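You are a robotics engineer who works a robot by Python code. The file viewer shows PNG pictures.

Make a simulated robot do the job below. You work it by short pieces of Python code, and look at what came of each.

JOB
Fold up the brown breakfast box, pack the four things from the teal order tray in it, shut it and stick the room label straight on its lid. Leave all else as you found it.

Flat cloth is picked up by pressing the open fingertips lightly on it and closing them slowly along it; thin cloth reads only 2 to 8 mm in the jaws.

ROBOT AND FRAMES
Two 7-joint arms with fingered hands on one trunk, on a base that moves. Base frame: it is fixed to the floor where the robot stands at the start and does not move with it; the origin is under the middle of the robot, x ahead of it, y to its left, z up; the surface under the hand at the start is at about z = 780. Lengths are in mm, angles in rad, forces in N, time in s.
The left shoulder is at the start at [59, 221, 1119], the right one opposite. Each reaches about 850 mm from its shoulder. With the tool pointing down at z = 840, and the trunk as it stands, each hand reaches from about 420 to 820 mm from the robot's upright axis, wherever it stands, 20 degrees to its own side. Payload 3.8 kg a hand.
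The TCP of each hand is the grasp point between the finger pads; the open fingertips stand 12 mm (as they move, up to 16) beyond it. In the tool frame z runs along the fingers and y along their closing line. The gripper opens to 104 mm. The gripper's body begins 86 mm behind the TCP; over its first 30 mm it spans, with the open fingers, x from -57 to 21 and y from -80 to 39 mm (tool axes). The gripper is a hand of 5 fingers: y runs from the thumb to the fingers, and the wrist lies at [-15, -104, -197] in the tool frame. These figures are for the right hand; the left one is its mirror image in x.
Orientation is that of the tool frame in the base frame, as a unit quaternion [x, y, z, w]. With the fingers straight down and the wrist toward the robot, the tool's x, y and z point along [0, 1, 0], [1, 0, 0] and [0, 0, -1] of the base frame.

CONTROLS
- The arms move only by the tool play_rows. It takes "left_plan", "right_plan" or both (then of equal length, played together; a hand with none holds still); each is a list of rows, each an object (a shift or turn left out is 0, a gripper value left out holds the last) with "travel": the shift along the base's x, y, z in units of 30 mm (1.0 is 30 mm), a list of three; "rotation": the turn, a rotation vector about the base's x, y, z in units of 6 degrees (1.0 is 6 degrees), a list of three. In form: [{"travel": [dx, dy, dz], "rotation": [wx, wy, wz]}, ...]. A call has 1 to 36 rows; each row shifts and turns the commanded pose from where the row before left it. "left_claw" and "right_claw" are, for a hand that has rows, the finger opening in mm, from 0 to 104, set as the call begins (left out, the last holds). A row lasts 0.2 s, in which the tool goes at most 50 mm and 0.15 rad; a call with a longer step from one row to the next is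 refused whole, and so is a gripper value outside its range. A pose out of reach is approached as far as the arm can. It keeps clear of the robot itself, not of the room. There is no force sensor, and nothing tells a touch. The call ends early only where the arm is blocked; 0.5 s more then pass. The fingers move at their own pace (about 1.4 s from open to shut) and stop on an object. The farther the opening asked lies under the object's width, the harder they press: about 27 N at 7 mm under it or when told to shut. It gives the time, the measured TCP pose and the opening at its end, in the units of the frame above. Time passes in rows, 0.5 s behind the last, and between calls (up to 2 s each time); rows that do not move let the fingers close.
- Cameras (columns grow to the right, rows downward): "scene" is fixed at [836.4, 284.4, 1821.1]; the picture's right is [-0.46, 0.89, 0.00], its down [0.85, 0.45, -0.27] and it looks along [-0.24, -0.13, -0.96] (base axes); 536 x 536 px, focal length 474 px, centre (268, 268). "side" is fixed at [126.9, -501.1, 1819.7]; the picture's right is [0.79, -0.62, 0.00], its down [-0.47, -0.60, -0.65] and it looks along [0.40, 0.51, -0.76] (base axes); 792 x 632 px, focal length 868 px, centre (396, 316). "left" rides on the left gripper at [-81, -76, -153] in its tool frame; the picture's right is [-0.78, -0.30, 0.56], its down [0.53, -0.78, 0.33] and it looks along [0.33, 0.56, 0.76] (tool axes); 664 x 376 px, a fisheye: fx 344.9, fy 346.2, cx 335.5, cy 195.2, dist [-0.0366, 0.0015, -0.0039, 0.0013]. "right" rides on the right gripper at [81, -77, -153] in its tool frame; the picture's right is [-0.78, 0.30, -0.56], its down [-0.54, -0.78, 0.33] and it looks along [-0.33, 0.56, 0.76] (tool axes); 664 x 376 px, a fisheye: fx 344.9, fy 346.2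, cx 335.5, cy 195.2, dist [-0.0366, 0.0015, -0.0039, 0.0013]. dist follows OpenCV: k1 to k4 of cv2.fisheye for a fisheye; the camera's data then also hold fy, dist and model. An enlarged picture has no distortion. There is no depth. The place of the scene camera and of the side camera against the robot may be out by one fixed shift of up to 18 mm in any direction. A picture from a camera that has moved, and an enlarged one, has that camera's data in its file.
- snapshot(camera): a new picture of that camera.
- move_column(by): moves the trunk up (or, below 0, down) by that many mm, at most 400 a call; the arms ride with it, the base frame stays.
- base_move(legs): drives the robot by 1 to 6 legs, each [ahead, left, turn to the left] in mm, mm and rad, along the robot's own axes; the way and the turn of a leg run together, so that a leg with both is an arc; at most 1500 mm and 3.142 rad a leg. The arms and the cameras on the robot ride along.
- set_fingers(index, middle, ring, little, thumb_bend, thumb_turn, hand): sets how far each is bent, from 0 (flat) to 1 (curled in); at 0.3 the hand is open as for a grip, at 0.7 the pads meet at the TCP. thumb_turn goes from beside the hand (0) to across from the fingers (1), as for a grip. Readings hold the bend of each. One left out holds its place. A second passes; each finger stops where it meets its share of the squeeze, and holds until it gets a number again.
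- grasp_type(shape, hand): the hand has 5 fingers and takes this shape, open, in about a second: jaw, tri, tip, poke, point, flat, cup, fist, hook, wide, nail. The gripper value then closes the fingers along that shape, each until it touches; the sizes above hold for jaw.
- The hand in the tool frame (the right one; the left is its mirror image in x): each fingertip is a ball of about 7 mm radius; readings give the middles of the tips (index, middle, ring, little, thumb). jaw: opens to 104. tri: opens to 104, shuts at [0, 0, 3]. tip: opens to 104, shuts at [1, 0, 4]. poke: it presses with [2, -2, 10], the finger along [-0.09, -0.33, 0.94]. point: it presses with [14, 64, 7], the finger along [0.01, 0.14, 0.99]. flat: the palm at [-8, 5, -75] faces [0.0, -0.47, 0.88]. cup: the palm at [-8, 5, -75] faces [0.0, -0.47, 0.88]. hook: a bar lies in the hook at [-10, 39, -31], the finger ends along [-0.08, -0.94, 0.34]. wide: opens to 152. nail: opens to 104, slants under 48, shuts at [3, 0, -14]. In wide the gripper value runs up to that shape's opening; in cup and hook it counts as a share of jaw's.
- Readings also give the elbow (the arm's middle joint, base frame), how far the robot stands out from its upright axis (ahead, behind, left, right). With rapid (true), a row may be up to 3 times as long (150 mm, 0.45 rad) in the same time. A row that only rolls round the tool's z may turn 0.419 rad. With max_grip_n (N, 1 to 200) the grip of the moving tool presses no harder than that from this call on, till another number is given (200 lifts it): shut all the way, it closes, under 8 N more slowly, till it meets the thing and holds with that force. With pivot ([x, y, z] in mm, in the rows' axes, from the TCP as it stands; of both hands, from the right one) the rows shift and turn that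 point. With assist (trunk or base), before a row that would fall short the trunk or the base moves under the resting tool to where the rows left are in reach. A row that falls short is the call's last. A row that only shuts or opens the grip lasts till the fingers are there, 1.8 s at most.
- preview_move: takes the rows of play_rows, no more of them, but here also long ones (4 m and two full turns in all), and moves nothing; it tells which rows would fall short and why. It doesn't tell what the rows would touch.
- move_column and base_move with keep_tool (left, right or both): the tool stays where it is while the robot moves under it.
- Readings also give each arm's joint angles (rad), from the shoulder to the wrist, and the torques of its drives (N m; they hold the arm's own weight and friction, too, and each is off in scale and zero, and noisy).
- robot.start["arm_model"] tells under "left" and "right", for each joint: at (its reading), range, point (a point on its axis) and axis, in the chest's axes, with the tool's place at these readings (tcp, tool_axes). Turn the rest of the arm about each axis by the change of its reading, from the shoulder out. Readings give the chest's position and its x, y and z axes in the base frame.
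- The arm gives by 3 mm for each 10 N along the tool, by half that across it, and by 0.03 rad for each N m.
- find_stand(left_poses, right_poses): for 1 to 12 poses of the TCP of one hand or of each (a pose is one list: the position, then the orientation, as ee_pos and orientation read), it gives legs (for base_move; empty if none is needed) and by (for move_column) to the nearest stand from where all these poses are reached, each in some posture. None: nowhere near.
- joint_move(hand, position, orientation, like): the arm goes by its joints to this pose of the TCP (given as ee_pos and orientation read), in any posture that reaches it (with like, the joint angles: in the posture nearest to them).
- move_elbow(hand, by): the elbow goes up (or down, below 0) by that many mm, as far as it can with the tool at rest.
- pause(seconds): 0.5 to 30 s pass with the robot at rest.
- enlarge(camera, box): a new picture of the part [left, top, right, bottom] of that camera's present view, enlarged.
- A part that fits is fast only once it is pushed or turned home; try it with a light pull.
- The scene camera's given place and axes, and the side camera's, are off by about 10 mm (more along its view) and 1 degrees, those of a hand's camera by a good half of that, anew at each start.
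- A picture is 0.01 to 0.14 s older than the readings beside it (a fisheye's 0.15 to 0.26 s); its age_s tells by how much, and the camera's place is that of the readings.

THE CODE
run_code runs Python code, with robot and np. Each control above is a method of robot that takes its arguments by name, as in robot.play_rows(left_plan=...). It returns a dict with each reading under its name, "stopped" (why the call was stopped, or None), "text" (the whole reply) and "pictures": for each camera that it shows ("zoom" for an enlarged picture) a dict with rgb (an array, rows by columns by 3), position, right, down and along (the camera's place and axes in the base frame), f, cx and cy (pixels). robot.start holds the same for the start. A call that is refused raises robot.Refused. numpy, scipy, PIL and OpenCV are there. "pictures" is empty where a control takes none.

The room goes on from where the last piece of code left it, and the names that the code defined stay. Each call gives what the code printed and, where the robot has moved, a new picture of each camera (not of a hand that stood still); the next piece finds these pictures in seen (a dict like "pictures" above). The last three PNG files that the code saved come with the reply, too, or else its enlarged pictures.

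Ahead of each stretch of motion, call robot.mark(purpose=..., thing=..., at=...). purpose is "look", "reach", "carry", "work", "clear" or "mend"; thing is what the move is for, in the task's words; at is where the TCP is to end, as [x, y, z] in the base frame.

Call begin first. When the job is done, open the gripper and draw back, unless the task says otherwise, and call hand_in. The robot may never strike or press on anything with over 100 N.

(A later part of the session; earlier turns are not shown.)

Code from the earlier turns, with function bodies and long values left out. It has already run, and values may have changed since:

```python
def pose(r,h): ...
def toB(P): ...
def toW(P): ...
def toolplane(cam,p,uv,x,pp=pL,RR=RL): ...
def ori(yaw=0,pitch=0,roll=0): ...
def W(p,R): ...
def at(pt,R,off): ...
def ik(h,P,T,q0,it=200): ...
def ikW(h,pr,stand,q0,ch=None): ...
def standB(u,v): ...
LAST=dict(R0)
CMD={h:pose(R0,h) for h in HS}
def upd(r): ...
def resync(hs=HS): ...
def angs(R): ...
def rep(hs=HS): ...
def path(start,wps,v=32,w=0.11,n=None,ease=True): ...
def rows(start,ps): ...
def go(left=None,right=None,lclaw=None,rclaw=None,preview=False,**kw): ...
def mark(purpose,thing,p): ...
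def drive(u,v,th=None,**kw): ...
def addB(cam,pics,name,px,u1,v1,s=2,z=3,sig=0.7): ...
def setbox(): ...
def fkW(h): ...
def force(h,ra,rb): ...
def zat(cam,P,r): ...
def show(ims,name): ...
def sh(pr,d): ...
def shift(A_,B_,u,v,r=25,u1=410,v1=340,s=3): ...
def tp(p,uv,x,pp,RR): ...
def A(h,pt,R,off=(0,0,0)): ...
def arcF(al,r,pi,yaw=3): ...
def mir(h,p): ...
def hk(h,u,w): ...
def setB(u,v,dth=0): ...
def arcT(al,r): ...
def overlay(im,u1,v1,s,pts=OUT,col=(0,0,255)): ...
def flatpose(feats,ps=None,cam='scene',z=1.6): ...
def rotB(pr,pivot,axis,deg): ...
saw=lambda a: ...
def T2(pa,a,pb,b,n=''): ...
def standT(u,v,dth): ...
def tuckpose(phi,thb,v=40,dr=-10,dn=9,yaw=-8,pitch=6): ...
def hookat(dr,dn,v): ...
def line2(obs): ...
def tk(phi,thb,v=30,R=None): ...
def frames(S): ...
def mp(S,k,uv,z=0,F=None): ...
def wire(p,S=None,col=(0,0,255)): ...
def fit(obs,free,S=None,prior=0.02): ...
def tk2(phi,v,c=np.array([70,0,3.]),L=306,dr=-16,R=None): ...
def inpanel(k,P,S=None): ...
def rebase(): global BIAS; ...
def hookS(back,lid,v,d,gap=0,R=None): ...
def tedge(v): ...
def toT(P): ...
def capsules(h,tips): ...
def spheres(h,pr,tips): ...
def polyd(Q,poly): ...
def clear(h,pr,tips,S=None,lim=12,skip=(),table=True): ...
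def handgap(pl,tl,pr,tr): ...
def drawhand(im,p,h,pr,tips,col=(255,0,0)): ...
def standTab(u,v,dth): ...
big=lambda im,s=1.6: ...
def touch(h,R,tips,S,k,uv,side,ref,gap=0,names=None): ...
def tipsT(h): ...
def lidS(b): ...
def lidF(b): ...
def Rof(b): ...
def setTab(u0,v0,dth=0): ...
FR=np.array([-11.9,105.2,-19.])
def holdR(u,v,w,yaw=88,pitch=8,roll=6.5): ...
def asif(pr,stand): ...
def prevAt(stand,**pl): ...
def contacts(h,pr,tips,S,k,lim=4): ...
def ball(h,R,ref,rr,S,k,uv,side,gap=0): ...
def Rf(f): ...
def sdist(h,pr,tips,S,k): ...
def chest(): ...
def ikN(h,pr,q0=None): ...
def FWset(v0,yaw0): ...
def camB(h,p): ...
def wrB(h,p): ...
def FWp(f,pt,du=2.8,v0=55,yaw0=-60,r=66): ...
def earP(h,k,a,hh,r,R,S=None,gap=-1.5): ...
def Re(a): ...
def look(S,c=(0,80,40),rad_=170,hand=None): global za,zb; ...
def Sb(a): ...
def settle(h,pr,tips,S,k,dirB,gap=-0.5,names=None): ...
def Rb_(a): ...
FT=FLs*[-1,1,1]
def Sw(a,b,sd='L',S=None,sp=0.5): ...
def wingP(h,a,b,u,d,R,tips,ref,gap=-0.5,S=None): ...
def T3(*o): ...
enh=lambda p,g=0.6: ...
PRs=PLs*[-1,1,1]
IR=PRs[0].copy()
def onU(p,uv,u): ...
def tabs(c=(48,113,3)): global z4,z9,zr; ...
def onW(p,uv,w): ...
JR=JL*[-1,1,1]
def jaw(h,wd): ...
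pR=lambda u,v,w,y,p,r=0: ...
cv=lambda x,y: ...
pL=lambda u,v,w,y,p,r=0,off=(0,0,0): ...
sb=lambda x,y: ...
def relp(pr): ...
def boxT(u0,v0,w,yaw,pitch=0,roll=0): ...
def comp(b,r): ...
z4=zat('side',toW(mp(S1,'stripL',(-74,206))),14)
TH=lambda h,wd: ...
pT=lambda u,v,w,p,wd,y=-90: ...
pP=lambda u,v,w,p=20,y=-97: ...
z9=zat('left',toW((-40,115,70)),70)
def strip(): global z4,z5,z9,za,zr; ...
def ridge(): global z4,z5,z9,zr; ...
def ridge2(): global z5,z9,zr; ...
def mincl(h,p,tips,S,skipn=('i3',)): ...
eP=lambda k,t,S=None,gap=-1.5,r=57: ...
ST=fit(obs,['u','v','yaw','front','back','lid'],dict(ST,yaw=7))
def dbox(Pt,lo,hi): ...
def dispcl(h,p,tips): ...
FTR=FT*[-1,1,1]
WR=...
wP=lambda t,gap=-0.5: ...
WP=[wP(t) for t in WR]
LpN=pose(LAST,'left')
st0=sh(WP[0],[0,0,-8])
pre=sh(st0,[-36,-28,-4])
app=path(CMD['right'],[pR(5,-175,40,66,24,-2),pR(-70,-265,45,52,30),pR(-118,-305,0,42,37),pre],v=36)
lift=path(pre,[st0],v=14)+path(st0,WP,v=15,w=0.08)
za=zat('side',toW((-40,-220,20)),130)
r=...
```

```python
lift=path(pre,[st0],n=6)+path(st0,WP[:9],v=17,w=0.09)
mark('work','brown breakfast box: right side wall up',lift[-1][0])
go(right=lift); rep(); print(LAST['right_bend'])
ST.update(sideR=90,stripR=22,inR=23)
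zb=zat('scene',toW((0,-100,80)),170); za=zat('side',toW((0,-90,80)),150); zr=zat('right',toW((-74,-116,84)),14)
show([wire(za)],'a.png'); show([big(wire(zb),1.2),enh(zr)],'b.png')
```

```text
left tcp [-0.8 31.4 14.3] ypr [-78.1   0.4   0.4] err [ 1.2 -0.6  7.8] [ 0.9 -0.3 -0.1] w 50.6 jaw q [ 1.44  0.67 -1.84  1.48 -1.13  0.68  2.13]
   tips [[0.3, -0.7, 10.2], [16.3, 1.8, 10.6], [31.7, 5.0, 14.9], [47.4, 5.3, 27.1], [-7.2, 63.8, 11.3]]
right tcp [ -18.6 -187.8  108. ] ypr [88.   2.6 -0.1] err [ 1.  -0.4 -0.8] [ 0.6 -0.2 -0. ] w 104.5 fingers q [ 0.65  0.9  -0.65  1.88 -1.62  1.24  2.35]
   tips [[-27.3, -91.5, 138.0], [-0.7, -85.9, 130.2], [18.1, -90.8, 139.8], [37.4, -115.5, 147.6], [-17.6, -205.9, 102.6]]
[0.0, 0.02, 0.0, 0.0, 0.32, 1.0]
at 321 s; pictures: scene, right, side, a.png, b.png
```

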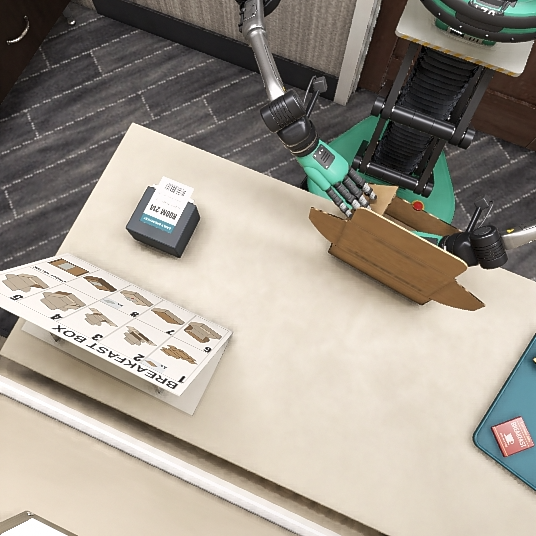

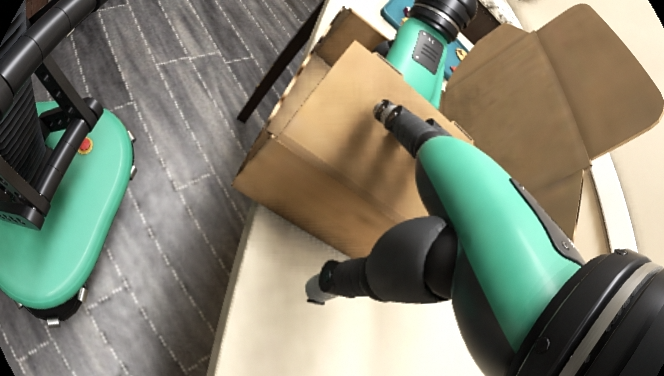

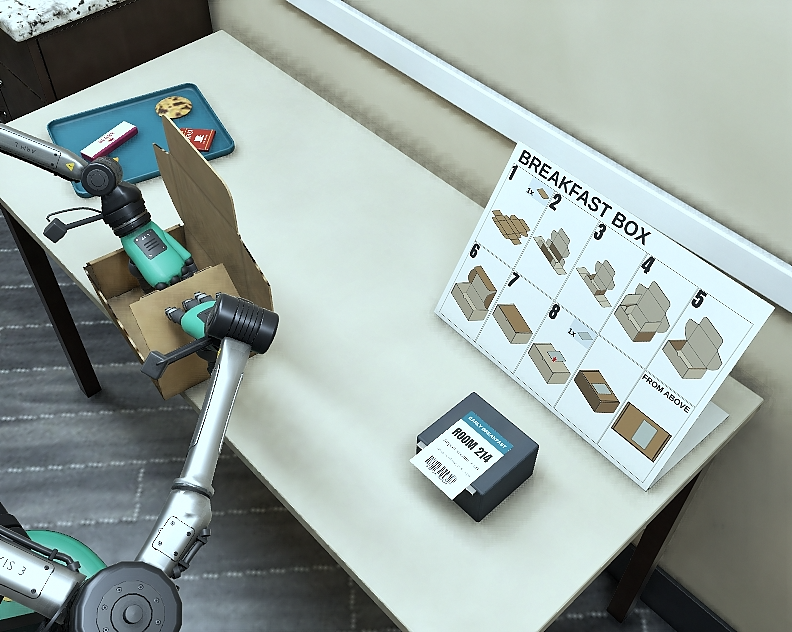

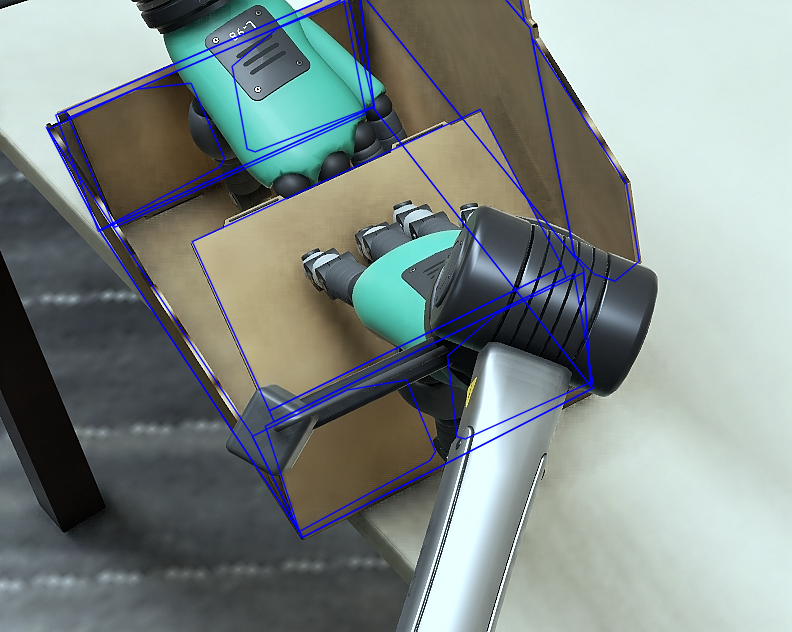

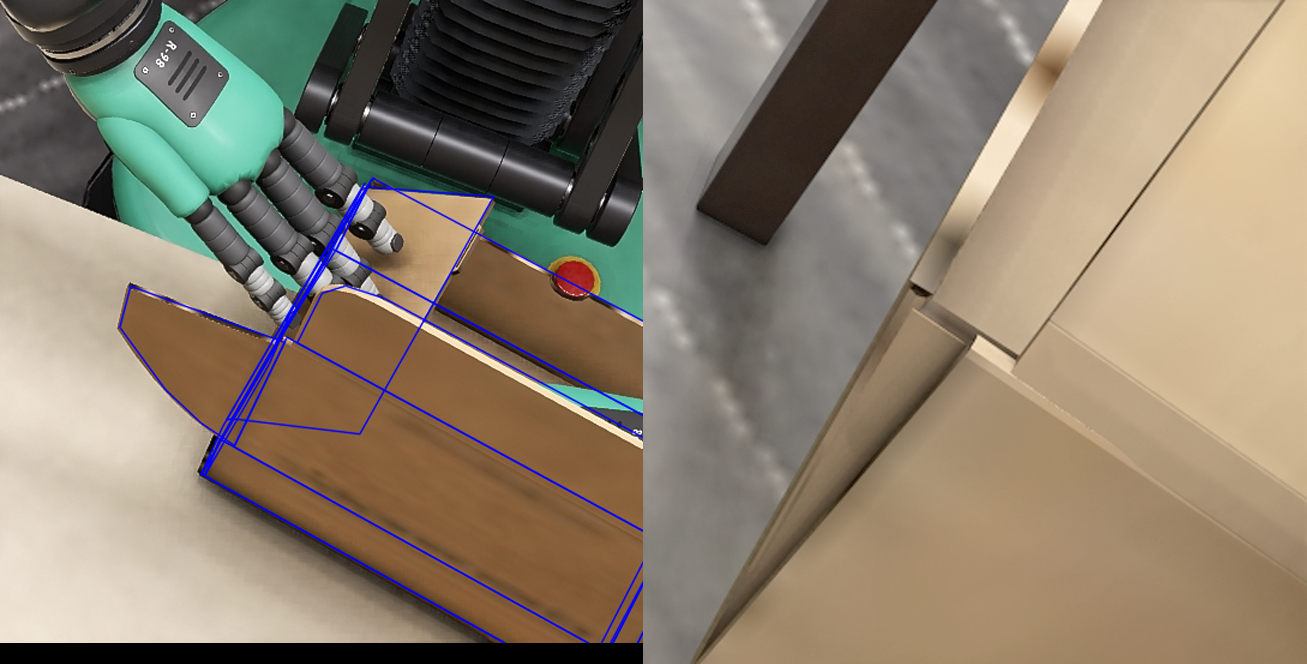

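```python
WR2=[(91,62,-4,40,88,0),(91,78,-4,40,88,-2),(91,95,-4,45,88,-5),(90.5,114,-4,52,88,-9)]
WP2=[wP(t,-1.5) for t in WR2]
for t,p in zip(WR2,WP2):
    S=Sw(t[0],t[1],'R'); print(t[:2],toB(p[0]+p[1]@FR).round(0),clear('right',p,FTR,S,lim=7),handgap(LpN,tipsT('left'),p,FTR)[0],{k:v for k,v in clear('left',LpN,tipsT('left'),S,lim=15).items() if 'R' in k})
pl=path(CMD['right'],WP2,v=10,w=0.06)
r=robot.preview_move(right_plan=rows(CMD['right'],pl)); print(len(pl),r['text'][:50])
mark('work','brown breakfast box: roll the right inner flap',pl[-1][0])
go(right=pl); rep(['right']); print(LAST['right_bend'])
ST.update(sideR=90,stripR=57,inR=57)
def stripR():
    global za,zr,z4,z9,zb
    za=zat('side',toW((0,-90,60)),130); zr=zat('right',toW((-74,-116,84)),10); z4=zat('side',toW((-74,-116,84)),14); z9=zat('left',toW((-60,-100,50)),60); zb=zat('scene',toW((-74,-116,84)),14)
    show([wire(za)],'a.png'); show([enh(zr),enh(z9)],'b.png'); show([enh(z4),enh(zb)],'c.png')
stripR()
```

```text
(91, 62) [ -4. -81. 115.] {'inR:m3': -2, 'inR:i3': 7} 64 {}
(91, 78) [ -4. -75. 104.] {'inR:m3': -1, 'inR:r3': 6, 'inR:i3': 6} 57 {}
(91, 95) [ -4. -67.  92.] {'inR:m3': -1, 'inR:r3': 4, 'inR:i3': 4} 46 {'inR:m1': 14}
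(90.5, 114) [ -4. -62.  73.] {'inR:m3': -2, 'inR:r3': 2, 'inR:i3': 2, 'inR:l3': 3, 'inR:m2': 6} 37 {'inR:m1': 10, 'inR:m2': 11}
7 every row is in reach
right fingertips at the last
right tcp [ -17.8 -168.6   70.6] ypr [87.9 -8.7 -0. ] err [ 1.8 -0.  -0.6] [ 0.3 -0.1 -0.1] w 105.7 fingers q [ 0.75  0.78 -0.81  1.82 -1.86  1.33  2.48]
   tips [[-26.1, -68.1, 81.1], [-13.4, -57.2, 78.2], [19.3, -67.3, 82.4], [38.7, -90.0, 94.7], [-16.9, -187.3, 68.8]]
[0.0, 0.0, 0.0, 0.0, 0.32, 1.0]
at 323 s; pictures: scene, right, side, a.png, b.png, c.png
```

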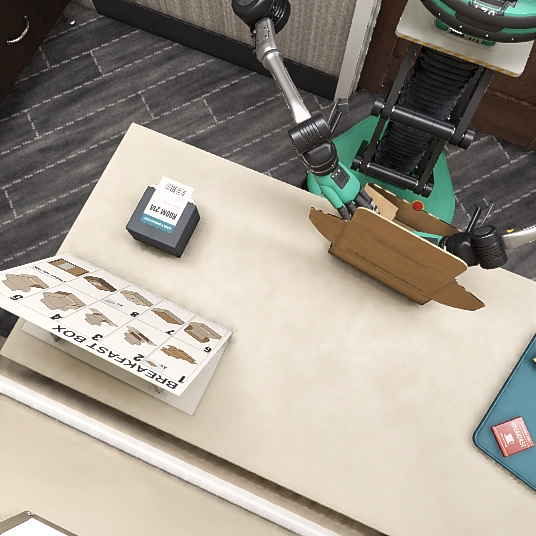

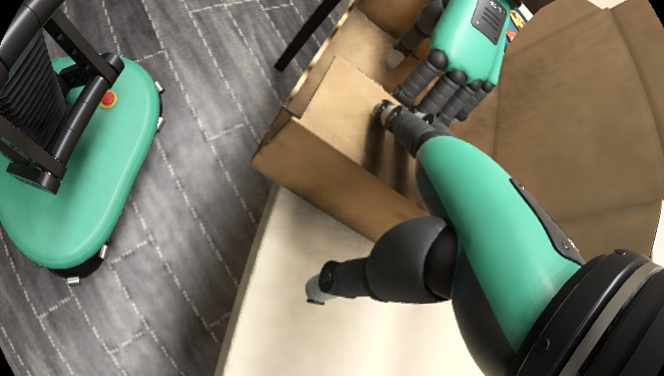

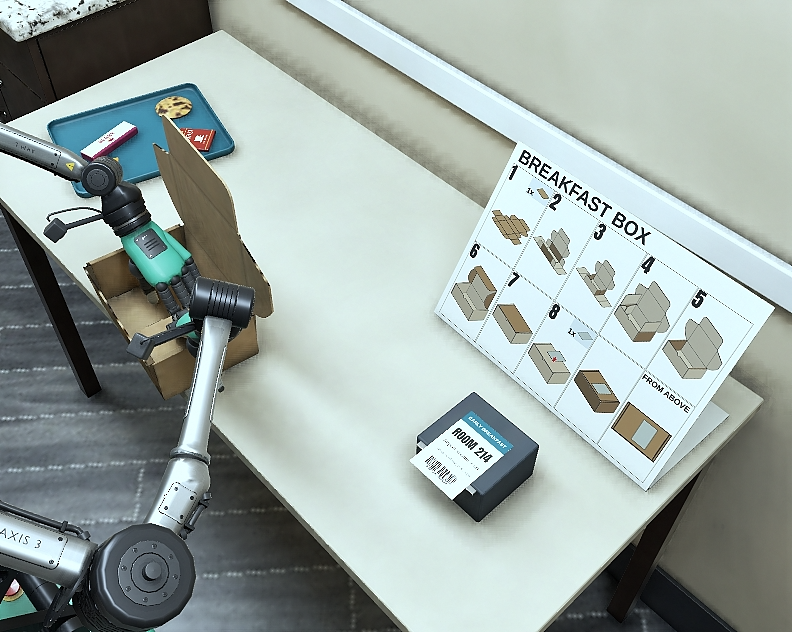

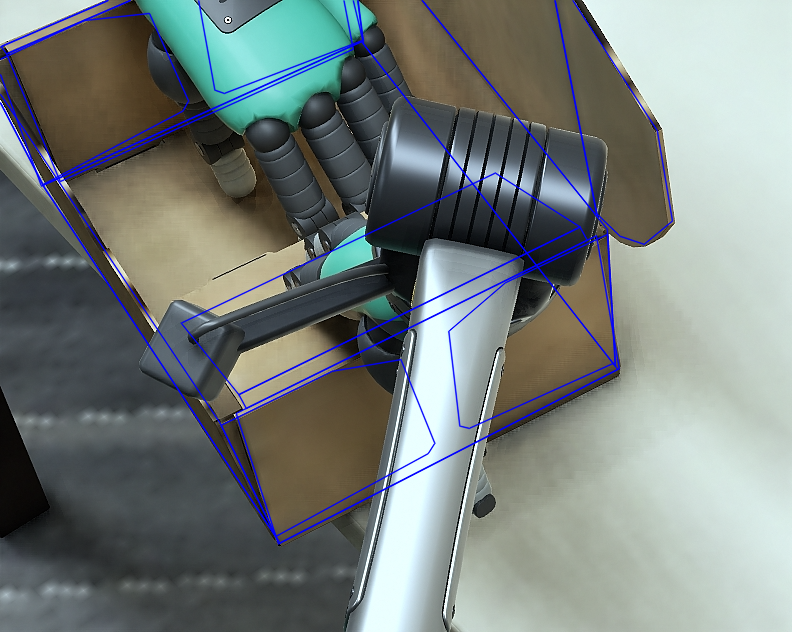

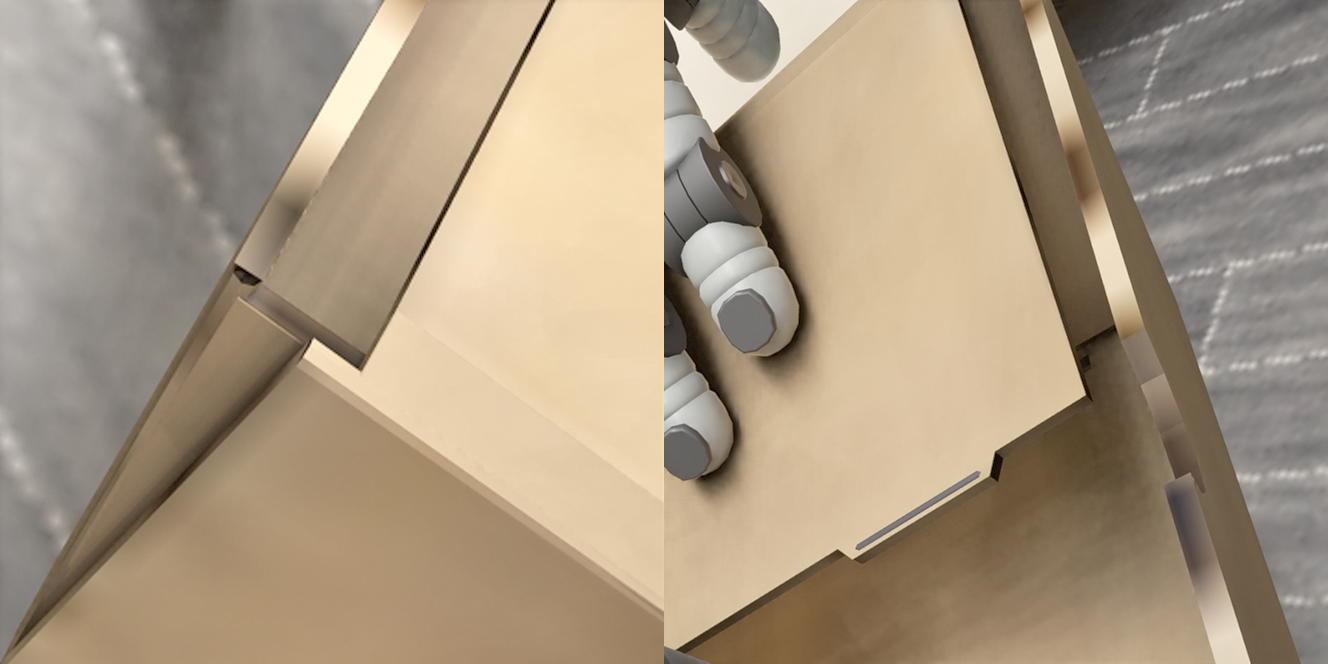

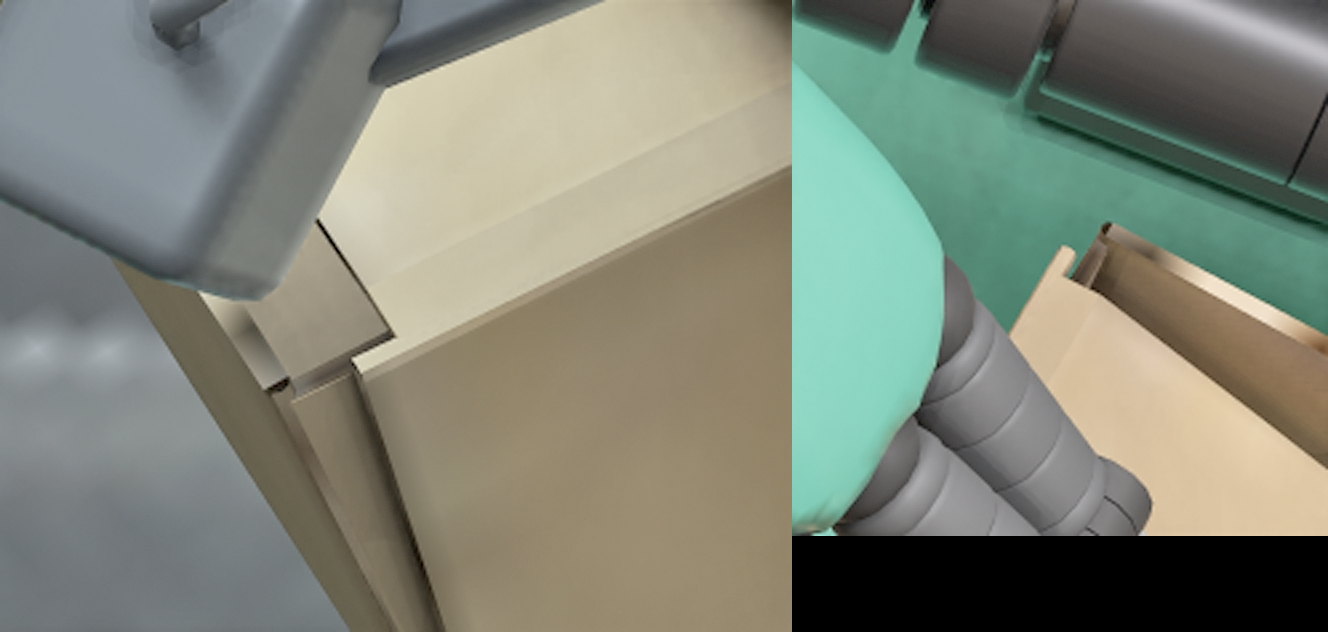

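```python
pRt=lambda u,v,w,y,p,r=0,off=(0,0,0): A('right',[u,v,w],ori(y,p,r),np.array(off,float))
pl=path(CMD['right'],[pRt(-16,-165,105,89,-3),pRt(-6,-140,140,93,6)],v=24)
print([handgap(LpN,tipsT('left'),p,FTR)[0] for p in pl],clear('right',pl[-1],FTR,lim=12))
mark('reach','brown breakfast box: right inner flap',pl[-1][0])
go(right=pl)
r=upd(robot.grasp_type(shape='jaw',hand='right')); rep(['right']); print(LAST['right_bend'],LAST['right_fingertips'])
za=zat('side',toW((0,-110,70)),130); zb=zat('scene',toW((0,-110,70)),130); zr=zat('right',toW((-50,-120,70)),70); z9=zat('left',toW((-20,-100,60)),90)
show([za],'a.png'); show([enh(zr),enh(z9)],'b.png'); show([big(zb['rgb'],1.2)],'c.png')
```

```text
[39, 43, 46, 50, 56, 60] {}
right tcp [  -3.8 -140.8  138.6] ypr [92.8  6.1 -0.2] err [ 2.2 -0.8 -1.4] [ 0.1 -0.2 -0.2] w 97.2 jaw q [ 0.77  0.76 -0.68  1.78 -1.6   1.32  2.32]
   tips [[-12.3, -81.3, 142.7], [4.4, -77.9, 140.9], [21.4, -77.0, 146.7], [36.5, -80.2, 166.5], [-0.9, -198.3, 130.6]]
[0.29, 0.28, 0.27, 0.25, 0.33, 0.99] [[5.6, 59.9, 2.2], [-11.3, 62.3, 4.4], [-28.3, 63.0, -1.3], [-43.3, 61.2, -21.4], [-0.1, -58.1, 1.9]]
at 329 s; pictures: scene, right, side, a.png, b.png, c.png
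```

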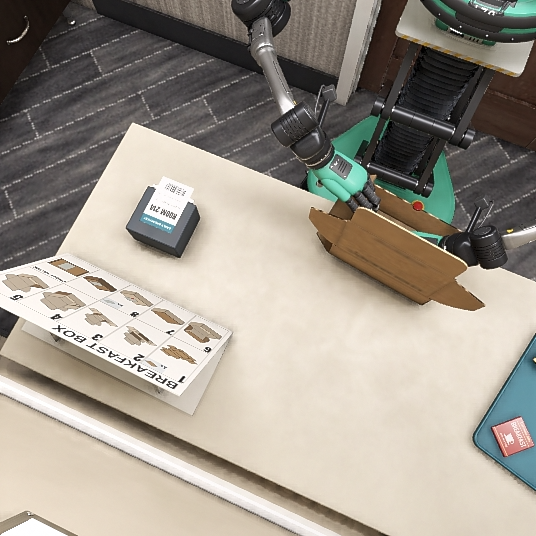

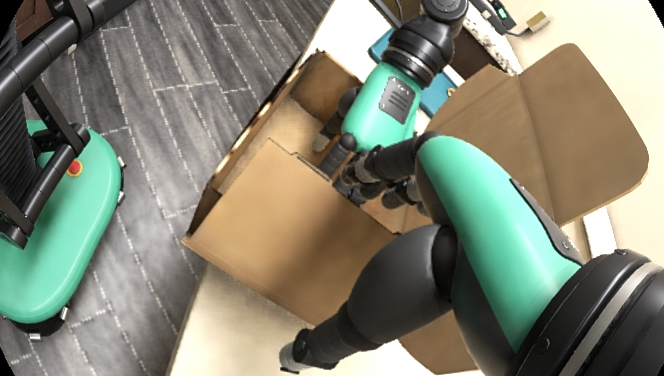

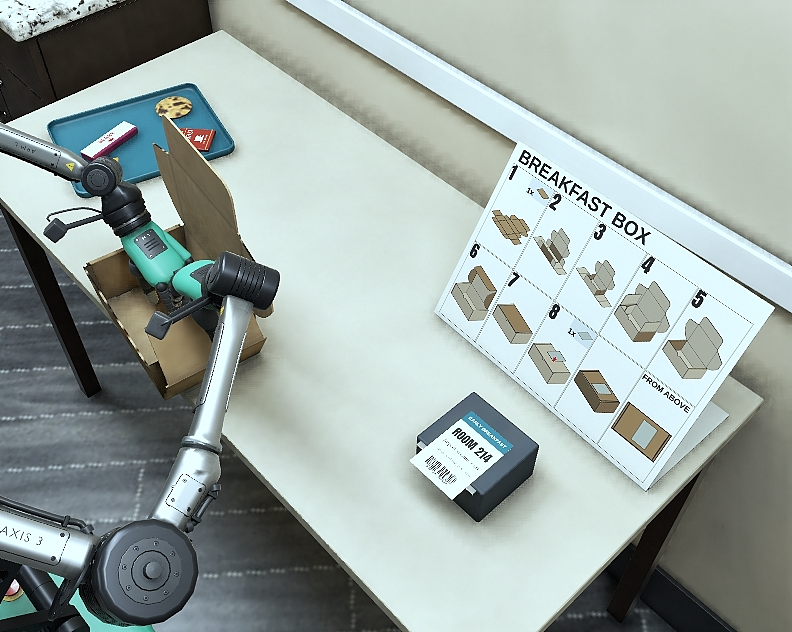

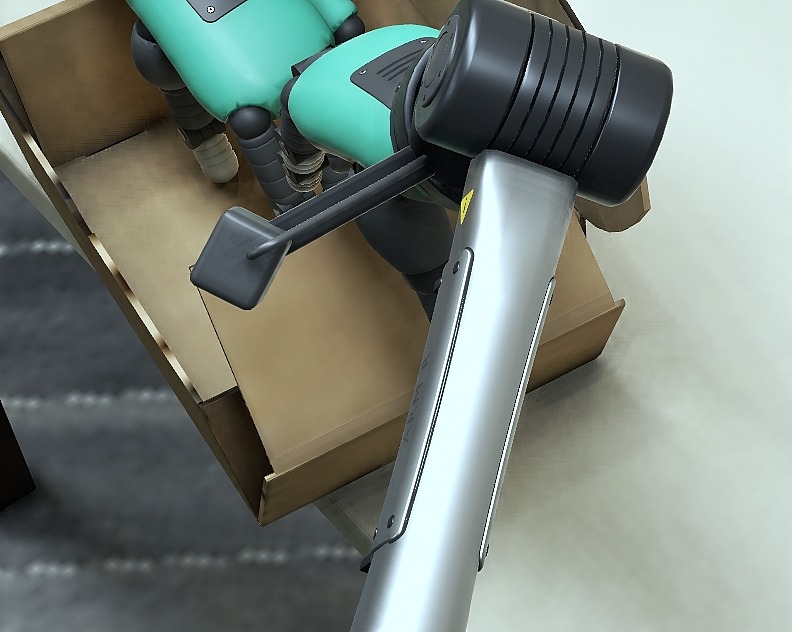

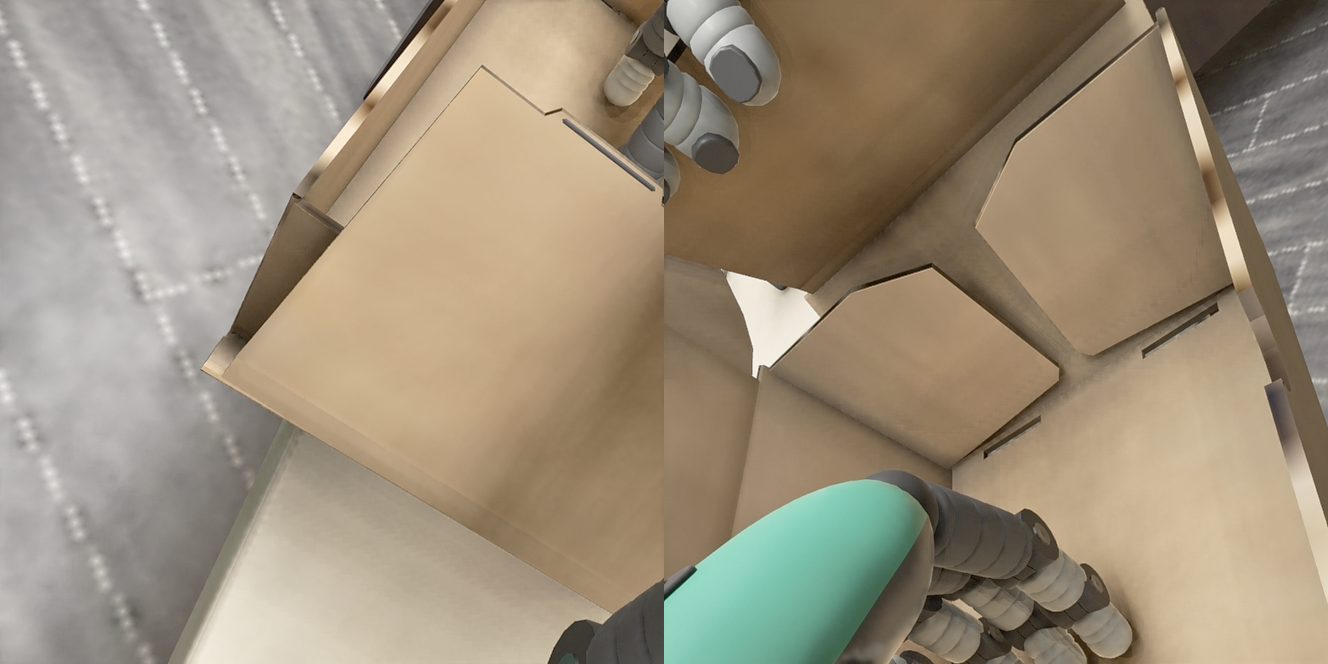

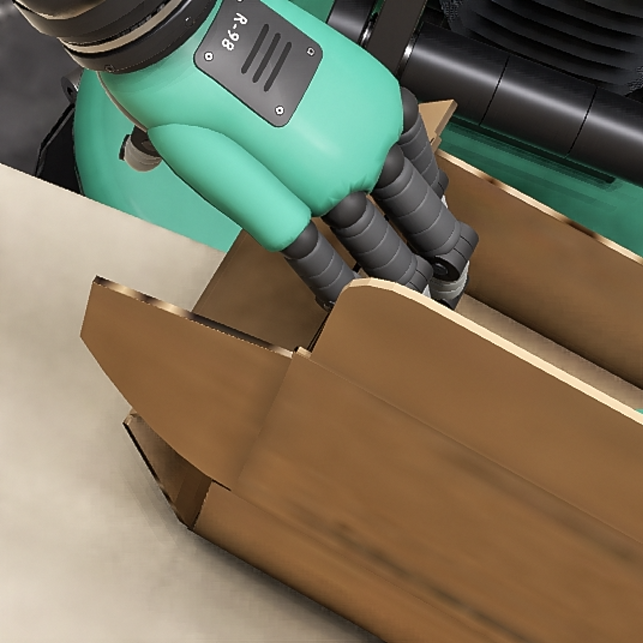

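```python
obs=[(za,(264,477),'sideR',(-78.2,-201.5)),(za,(624,299),'sideR',(78.2,-201.5)),(za,(189,268),'inR',(-71,-290.7)),(zr,(483,67),'inR',(-71,-290.7)),(zr,(202,370),'sideR',(-78.2,-201.5)),(za,(262,526),'bot',(-78.2,-118)),(za,(599,355),'bot',(78.2,-118))]
S1=fit(obs,['u','v','sideR','stripR'],dict(ST,sideR=52,stripR=65,inR=5))
print(mp(S1,'sideR',(0,-203)).round(1),mp(S1,'inR',(0,-290.7)).round(1),mp(S1,'inR',(0,-240)).round(1))
```

```text
{'u': 0.0, 'v': -2.0, 'sideR': 63.6, 'stripR': 55.5} err [1.7 0.9 1.4 1.7 1.5 0.4 0.6]
[   0.  -157.8   77. ] [   0.  -109.   149.9] [   0.  -137.5  107.9]
at 329 s; pictures: none, as the robot has not moved
```

```python
setB(0,-1)
wd=56; JT=jaw('right',wd); JT[:3,2]-=2; JM=JT[1]
def fP(a,b,d,pch,gap=-0.5,u=0,y=96): return wingP('right',a,b,u+11,d,ori(y,pch,0),JT,JM,gap=gap)
pTR=lambda u,v,w,p,wd,y=98: A('right',[u,v,w],ori(y,p,0),jaw('right',wd)[4])
over=[A('right',[8,-98,170],ori(94,12),JM),A('right',[10,-132,166],ori(95,20),JM)]
push=[fP(63.6,60,58,28,gap=4),fP(74,72,50,27),fP(84,88,48,22),fP(90,104,52,16),pTR(2,-125.5,54,11,wd)]
pl=path(CMD['right'],over+push[:1],v=16,w=0.08); n1=len(pl); pl+=path(push[0],push[1:],v=13,w=0.06)
for p in pl[:n1]: print(toB(p[0]+JT[[1,4]]@p[1].T).round(0).tolist(),clear('right',p,JT,Sw(63.6,60,'R'),lim=8),clear('right',p,JR,Sw(63.6,60,'R'),lim=8))
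for ab,p in zip([(63.6,60),(74,72),(84,88),(90,104),(90,126)],push): print(ab,toB(p[0]+JT[[1,4]]@p[1].T).round(0).tolist(),clear('right',p,JT,Sw(*ab,'R'),lim=8),handgap(LpN,tipsT('left'),p,JT))
r=robot.preview_move(right_plan=rows(CMD['right'],pl)); print(len(pl),r['text'][:50])
```

```text
[[4.0, -101.0, 144.0], [-3.0, -173.0, 139.0]] {'inR:i3': 1, 'inR:r3': 3, 'inR:m3': 3, 'inR:i2': 4, 'inR:l3': 6} {}
[[6.0, -99.0, 160.0], [-0.0, -170.0, 152.0]] {'inR:i3': 6, 'inR:m3': 6} {}
[[8.0, -98.0, 170.0], [2.0, -169.0, 159.0]] {} {}
[[9.0, -108.0, 170.0], [3.0, -178.0, 156.0]] {} {}
[[10.0, -126.0, 168.0], [4.0, -195.0, 150.0]] {} {}
[[10.0, -132.0, 164.0], [5.0, -200.0, 142.0]] {} {}
[[10.0, -133.0, 154.0], [6.0, -200.0, 128.0]] {} {'inR:m3': 7}
[[11.0, -133.0, 142.0], [7.0, -199.0, 113.0]] {'inR:m3': 6, 'inR:r3': 8} {'inR:m3': -3, 'inR:i3': -1, 'inR:r3': 0}
[[11.0, -133.0, 138.0], [7.0, -199.0, 108.0]] {'inR:m3': 4, 'inR:r3': 6, 'inR:i3': 6} {'inR:m3': -6, 'inR:r3': -4, 'inR:i3': -3}
(63.6, 60) [[11.0, -133.0, 138.0], [7.0, -199.0, 108.0]] {'inR:m3': 4, 'inR:r3': 6, 'inR:i3': 6} (123, 'palm', 'm3')
(74, 72) [[11.0, -102.0, 122.0], [7.0, -168.0, 93.0]] {'inR:m3': 0, 'inR:i3': 1, 'inR:r3': 2} (89, 'm1', 'm3')
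(84, 88) [[11.0, -77.0, 104.0], [7.0, -145.0, 81.0]] {'inR:m3': -1, 'inR:i3': 0, 'inR:r3': 3} (59, 'palm', 'm2')
(90, 104) [[11.0, -61.0, 84.0], [7.0, -131.0, 68.0]] {'inR:m3': -1, 'inR:i3': 0, 'sideR:t3': 4, 'inR:r3': 4, 'ebR:t3': 7} (36, 'm1', 'm2')
(90, 126) [[3.0, -54.0, 64.0], [2.0, -126.0, 54.0]] {'sideR:t3': -1, 'ebR:t3': 3, 'efR:t3': 5, 'inR:i3': 5, 'inR:m3': 6, 'sideR:t2': 7} (22, 'm1', 'r3')
21 every row is in reach
right fingertips at the last
at 332 s; pictures: scene, side
```

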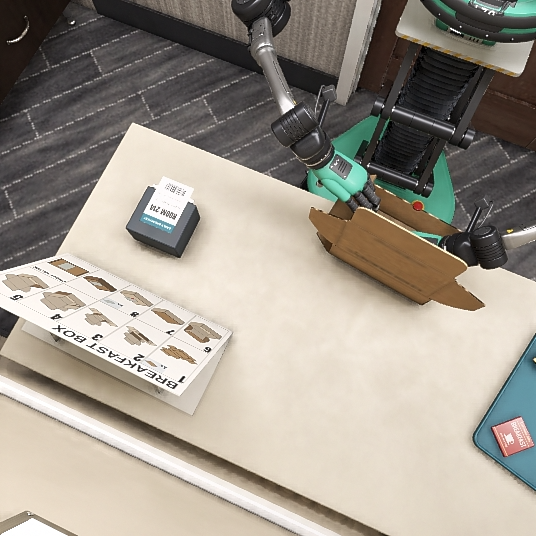

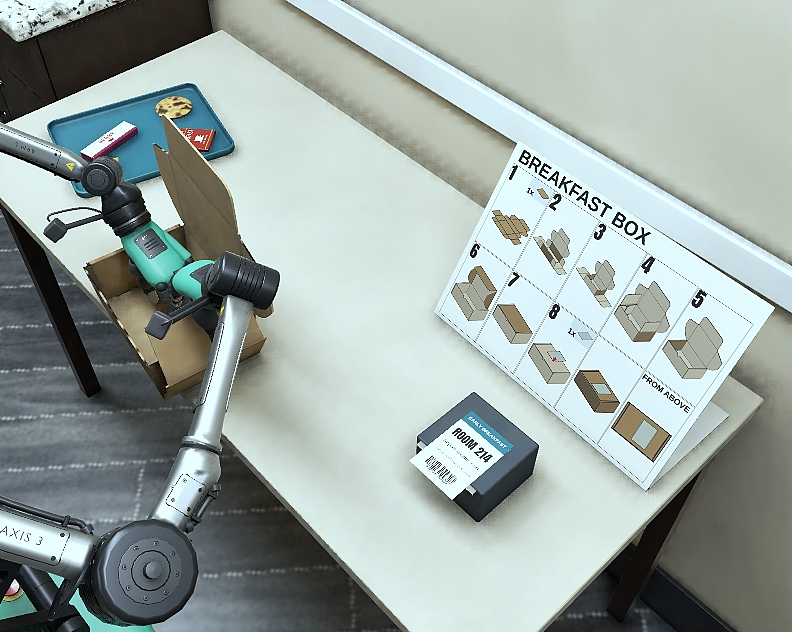

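```python
over=[A('right',[8,-92,168],ori(94,11),JM),A('right',[10,-132,167],ori(95,20),JM)]
push=push[:-1]+[pTR(3,-125.5,56,11,wd),pTR(3,-125.5,44,6,wd)]
pl=path(CMD['right'],over+push[:1],v=18,w=0.08)+path(push[0],push[1:],v=13,w=0.06)
mark('work','brown breakfast box: roll the right inner flap',pl[-1][0])
go(right=pl,rclaw=wd); rep(); print(LAST['right_bend'],LAST['right_fingertips'])
ST.update(sideR=90,stripR=90,inR=45)
def stripR():
    global za,zr,z4,z9,zb
    za=zat('side',toW((0,-90,60)),130); zr=zat('right',toW((-74,-116,84)),10); z4=zat('side',toW((-74,-116,84)),14); z9=zat('left',toW((-45,-100,25)),45)
    show([wire(za)],'a.png'); show([enh(zr),enh(z9)],'b.png'); show([enh(z4)],'c.png')
stripR()
```

```text
left tcp [-0.6 32.5 14. ] ypr [-78.    0.7   0.3] err [ 1.4 -0.5  7.5] [ 0.5 -0.2 -0. ] w 51.1 jaw q [ 1.44  0.67 -1.84  1.48 -1.12  0.68  2.13]
   tips [[0.6, 0.4, 10.1], [16.5, 2.9, 10.5], [31.9, 6.2, 14.7], [47.6, 6.6, 27.0], [-7.6, 64.2, 12.0]]
right tcp [ -2.  -89.9  50.6] ypr [97.8  6.3 -0. ] err [-0.   0.4  0.4] [ 0.3 -0.  -0.2] w 56.3 jaw q [ 0.75  0.58 -0.8   1.56 -1.68  1.23  2.13]
   tips [[-12.6, -55.8, 50.3], [4.1, -53.1, 50.0], [21.1, -51.3, 53.9], [36.1, -48.5, 67.0], [2.4, -125.1, 44.2]]
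[0.48, 0.49, 0.48, 0.48, 0.48, 1.0] [[5.9, 35.0, 4.2], [-11.0, 35.4, 4.5], [-28.1, 35.3, 0.6], [-43.4, 37.4, -12.3], [0.5, -35.9, 2.5]]
at 338 s; pictures: scene, right, side, a.png, b.png, c.png
```

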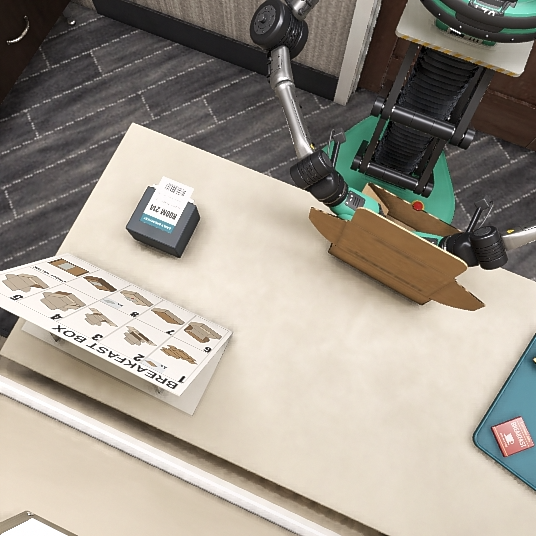

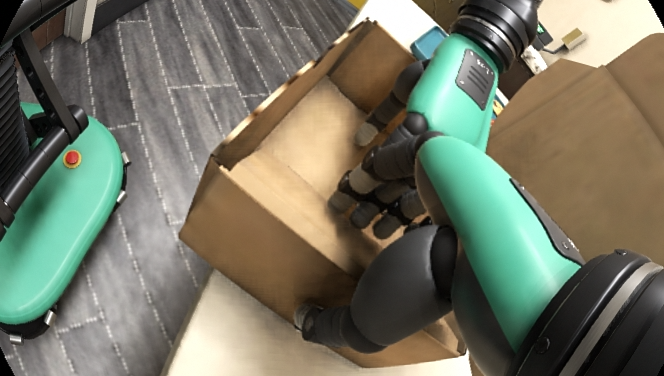

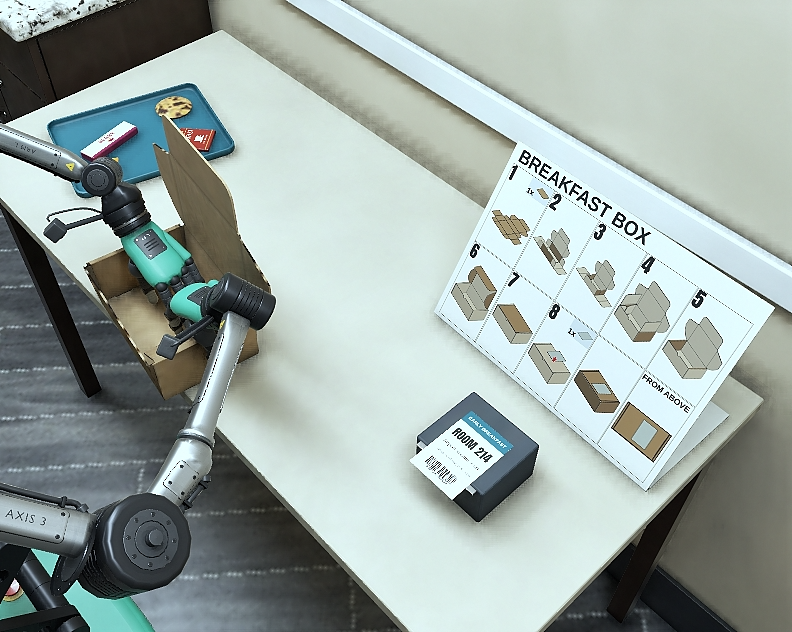

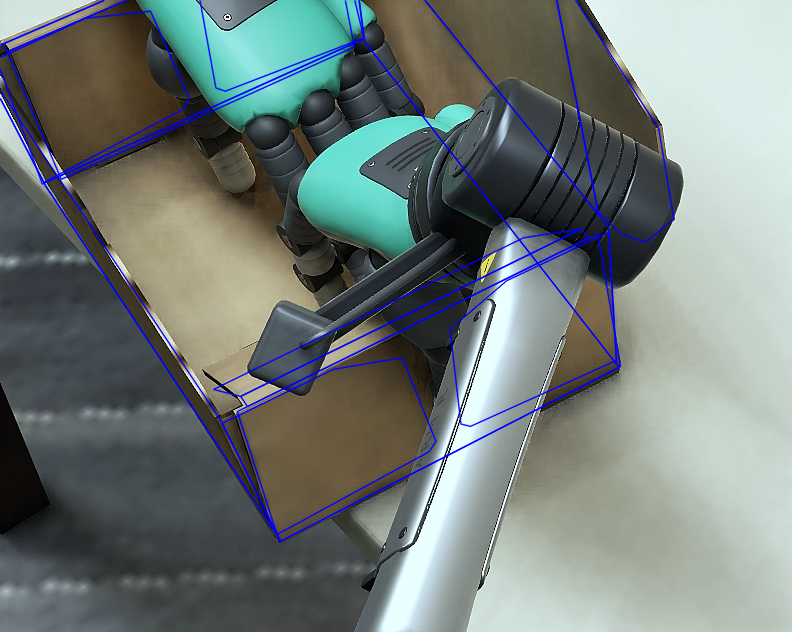

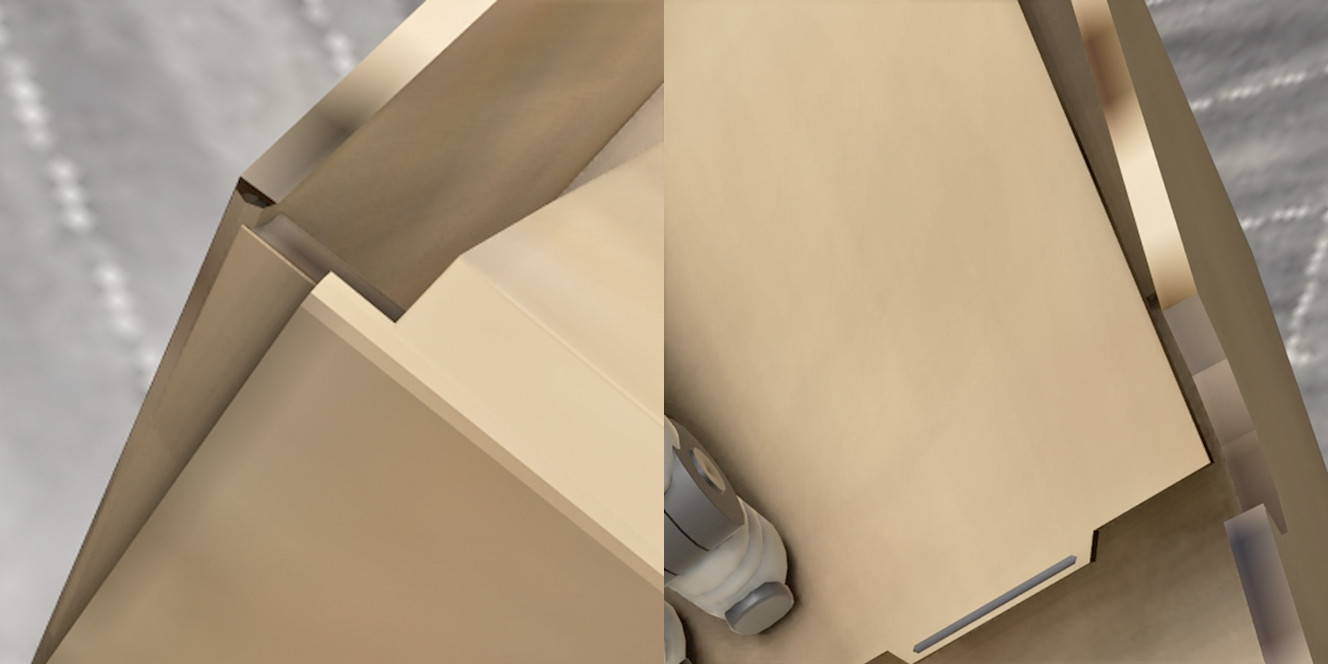

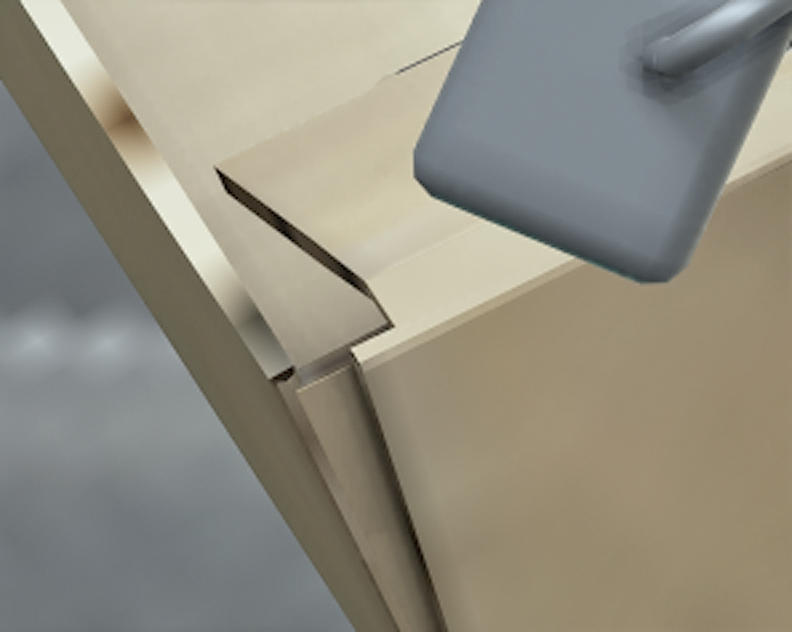

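```python
for wd_,w_,p_ in ((38,35,4),(20,29,3),(0,26,2)):
    go(right=path(CMD['right'],[pTR(3,-125.5,w_,p_,max(wd_,5),100)],n=2,ease=False),rclaw=wd_)
rep(); print(LAST['right_bend'],LAST['right_fingertips'])
ST.update(sideR=90,stripR=90,inR=90)
za=zat('side',toW((0,-90,60)),130); zr=zat('right',toW((-74,-116,84)),10); z9=zat('left',toW((-41,-112,3)),12); z8=zat('left',toW((41,-112,3)),12)
show([enh(z9),enh(z8)],'b.png'); show([enh(zr)],'c.png')
```

```text
left tcp [-0.4 34.4 14.4] ypr [-78.    0.6   0.4] err [1.6 1.4 7.9] [ 0.7 -0.3 -0. ] w 50.1 jaw q [ 1.44  0.67 -1.84  1.48 -1.13  0.68  2.13]
   tips [[0.8, 2.3, 10.4], [16.7, 4.8, 10.8], [32.1, 8.1, 15.1], [47.8, 8.5, 27.4], [-6.9, 66.1, 10.8]]
right tcp [  -0.1 -112.2   33.1] ypr [100.1   2.7  -0.4] err [-1.3  3.1  3.8] [ 0.8 -0.3  0.1] w 24.7 jaw q [ 0.76  0.6  -0.83  1.53 -1.7   1.26  2.08]
   tips [[-8.5, -92.3, 30.7], [7.6, -90.8, 30.9], [24.3, -91.3, 33.8], [39.3, -88.6, 46.5], [1.0, -125.4, 31.7]]
[0.59, 0.62, 0.64, 0.64, 0.62, 1.0] [[4.8, 20.9, 3.4], [-11.3, 19.5, 3.2], [-27.7, 16.2, 0.3], [-43.0, 16.9, -12.3], [1.3, -13.3, 0.8]]
at 342 s; pictures: scene, right, side, b.png, c.png
```

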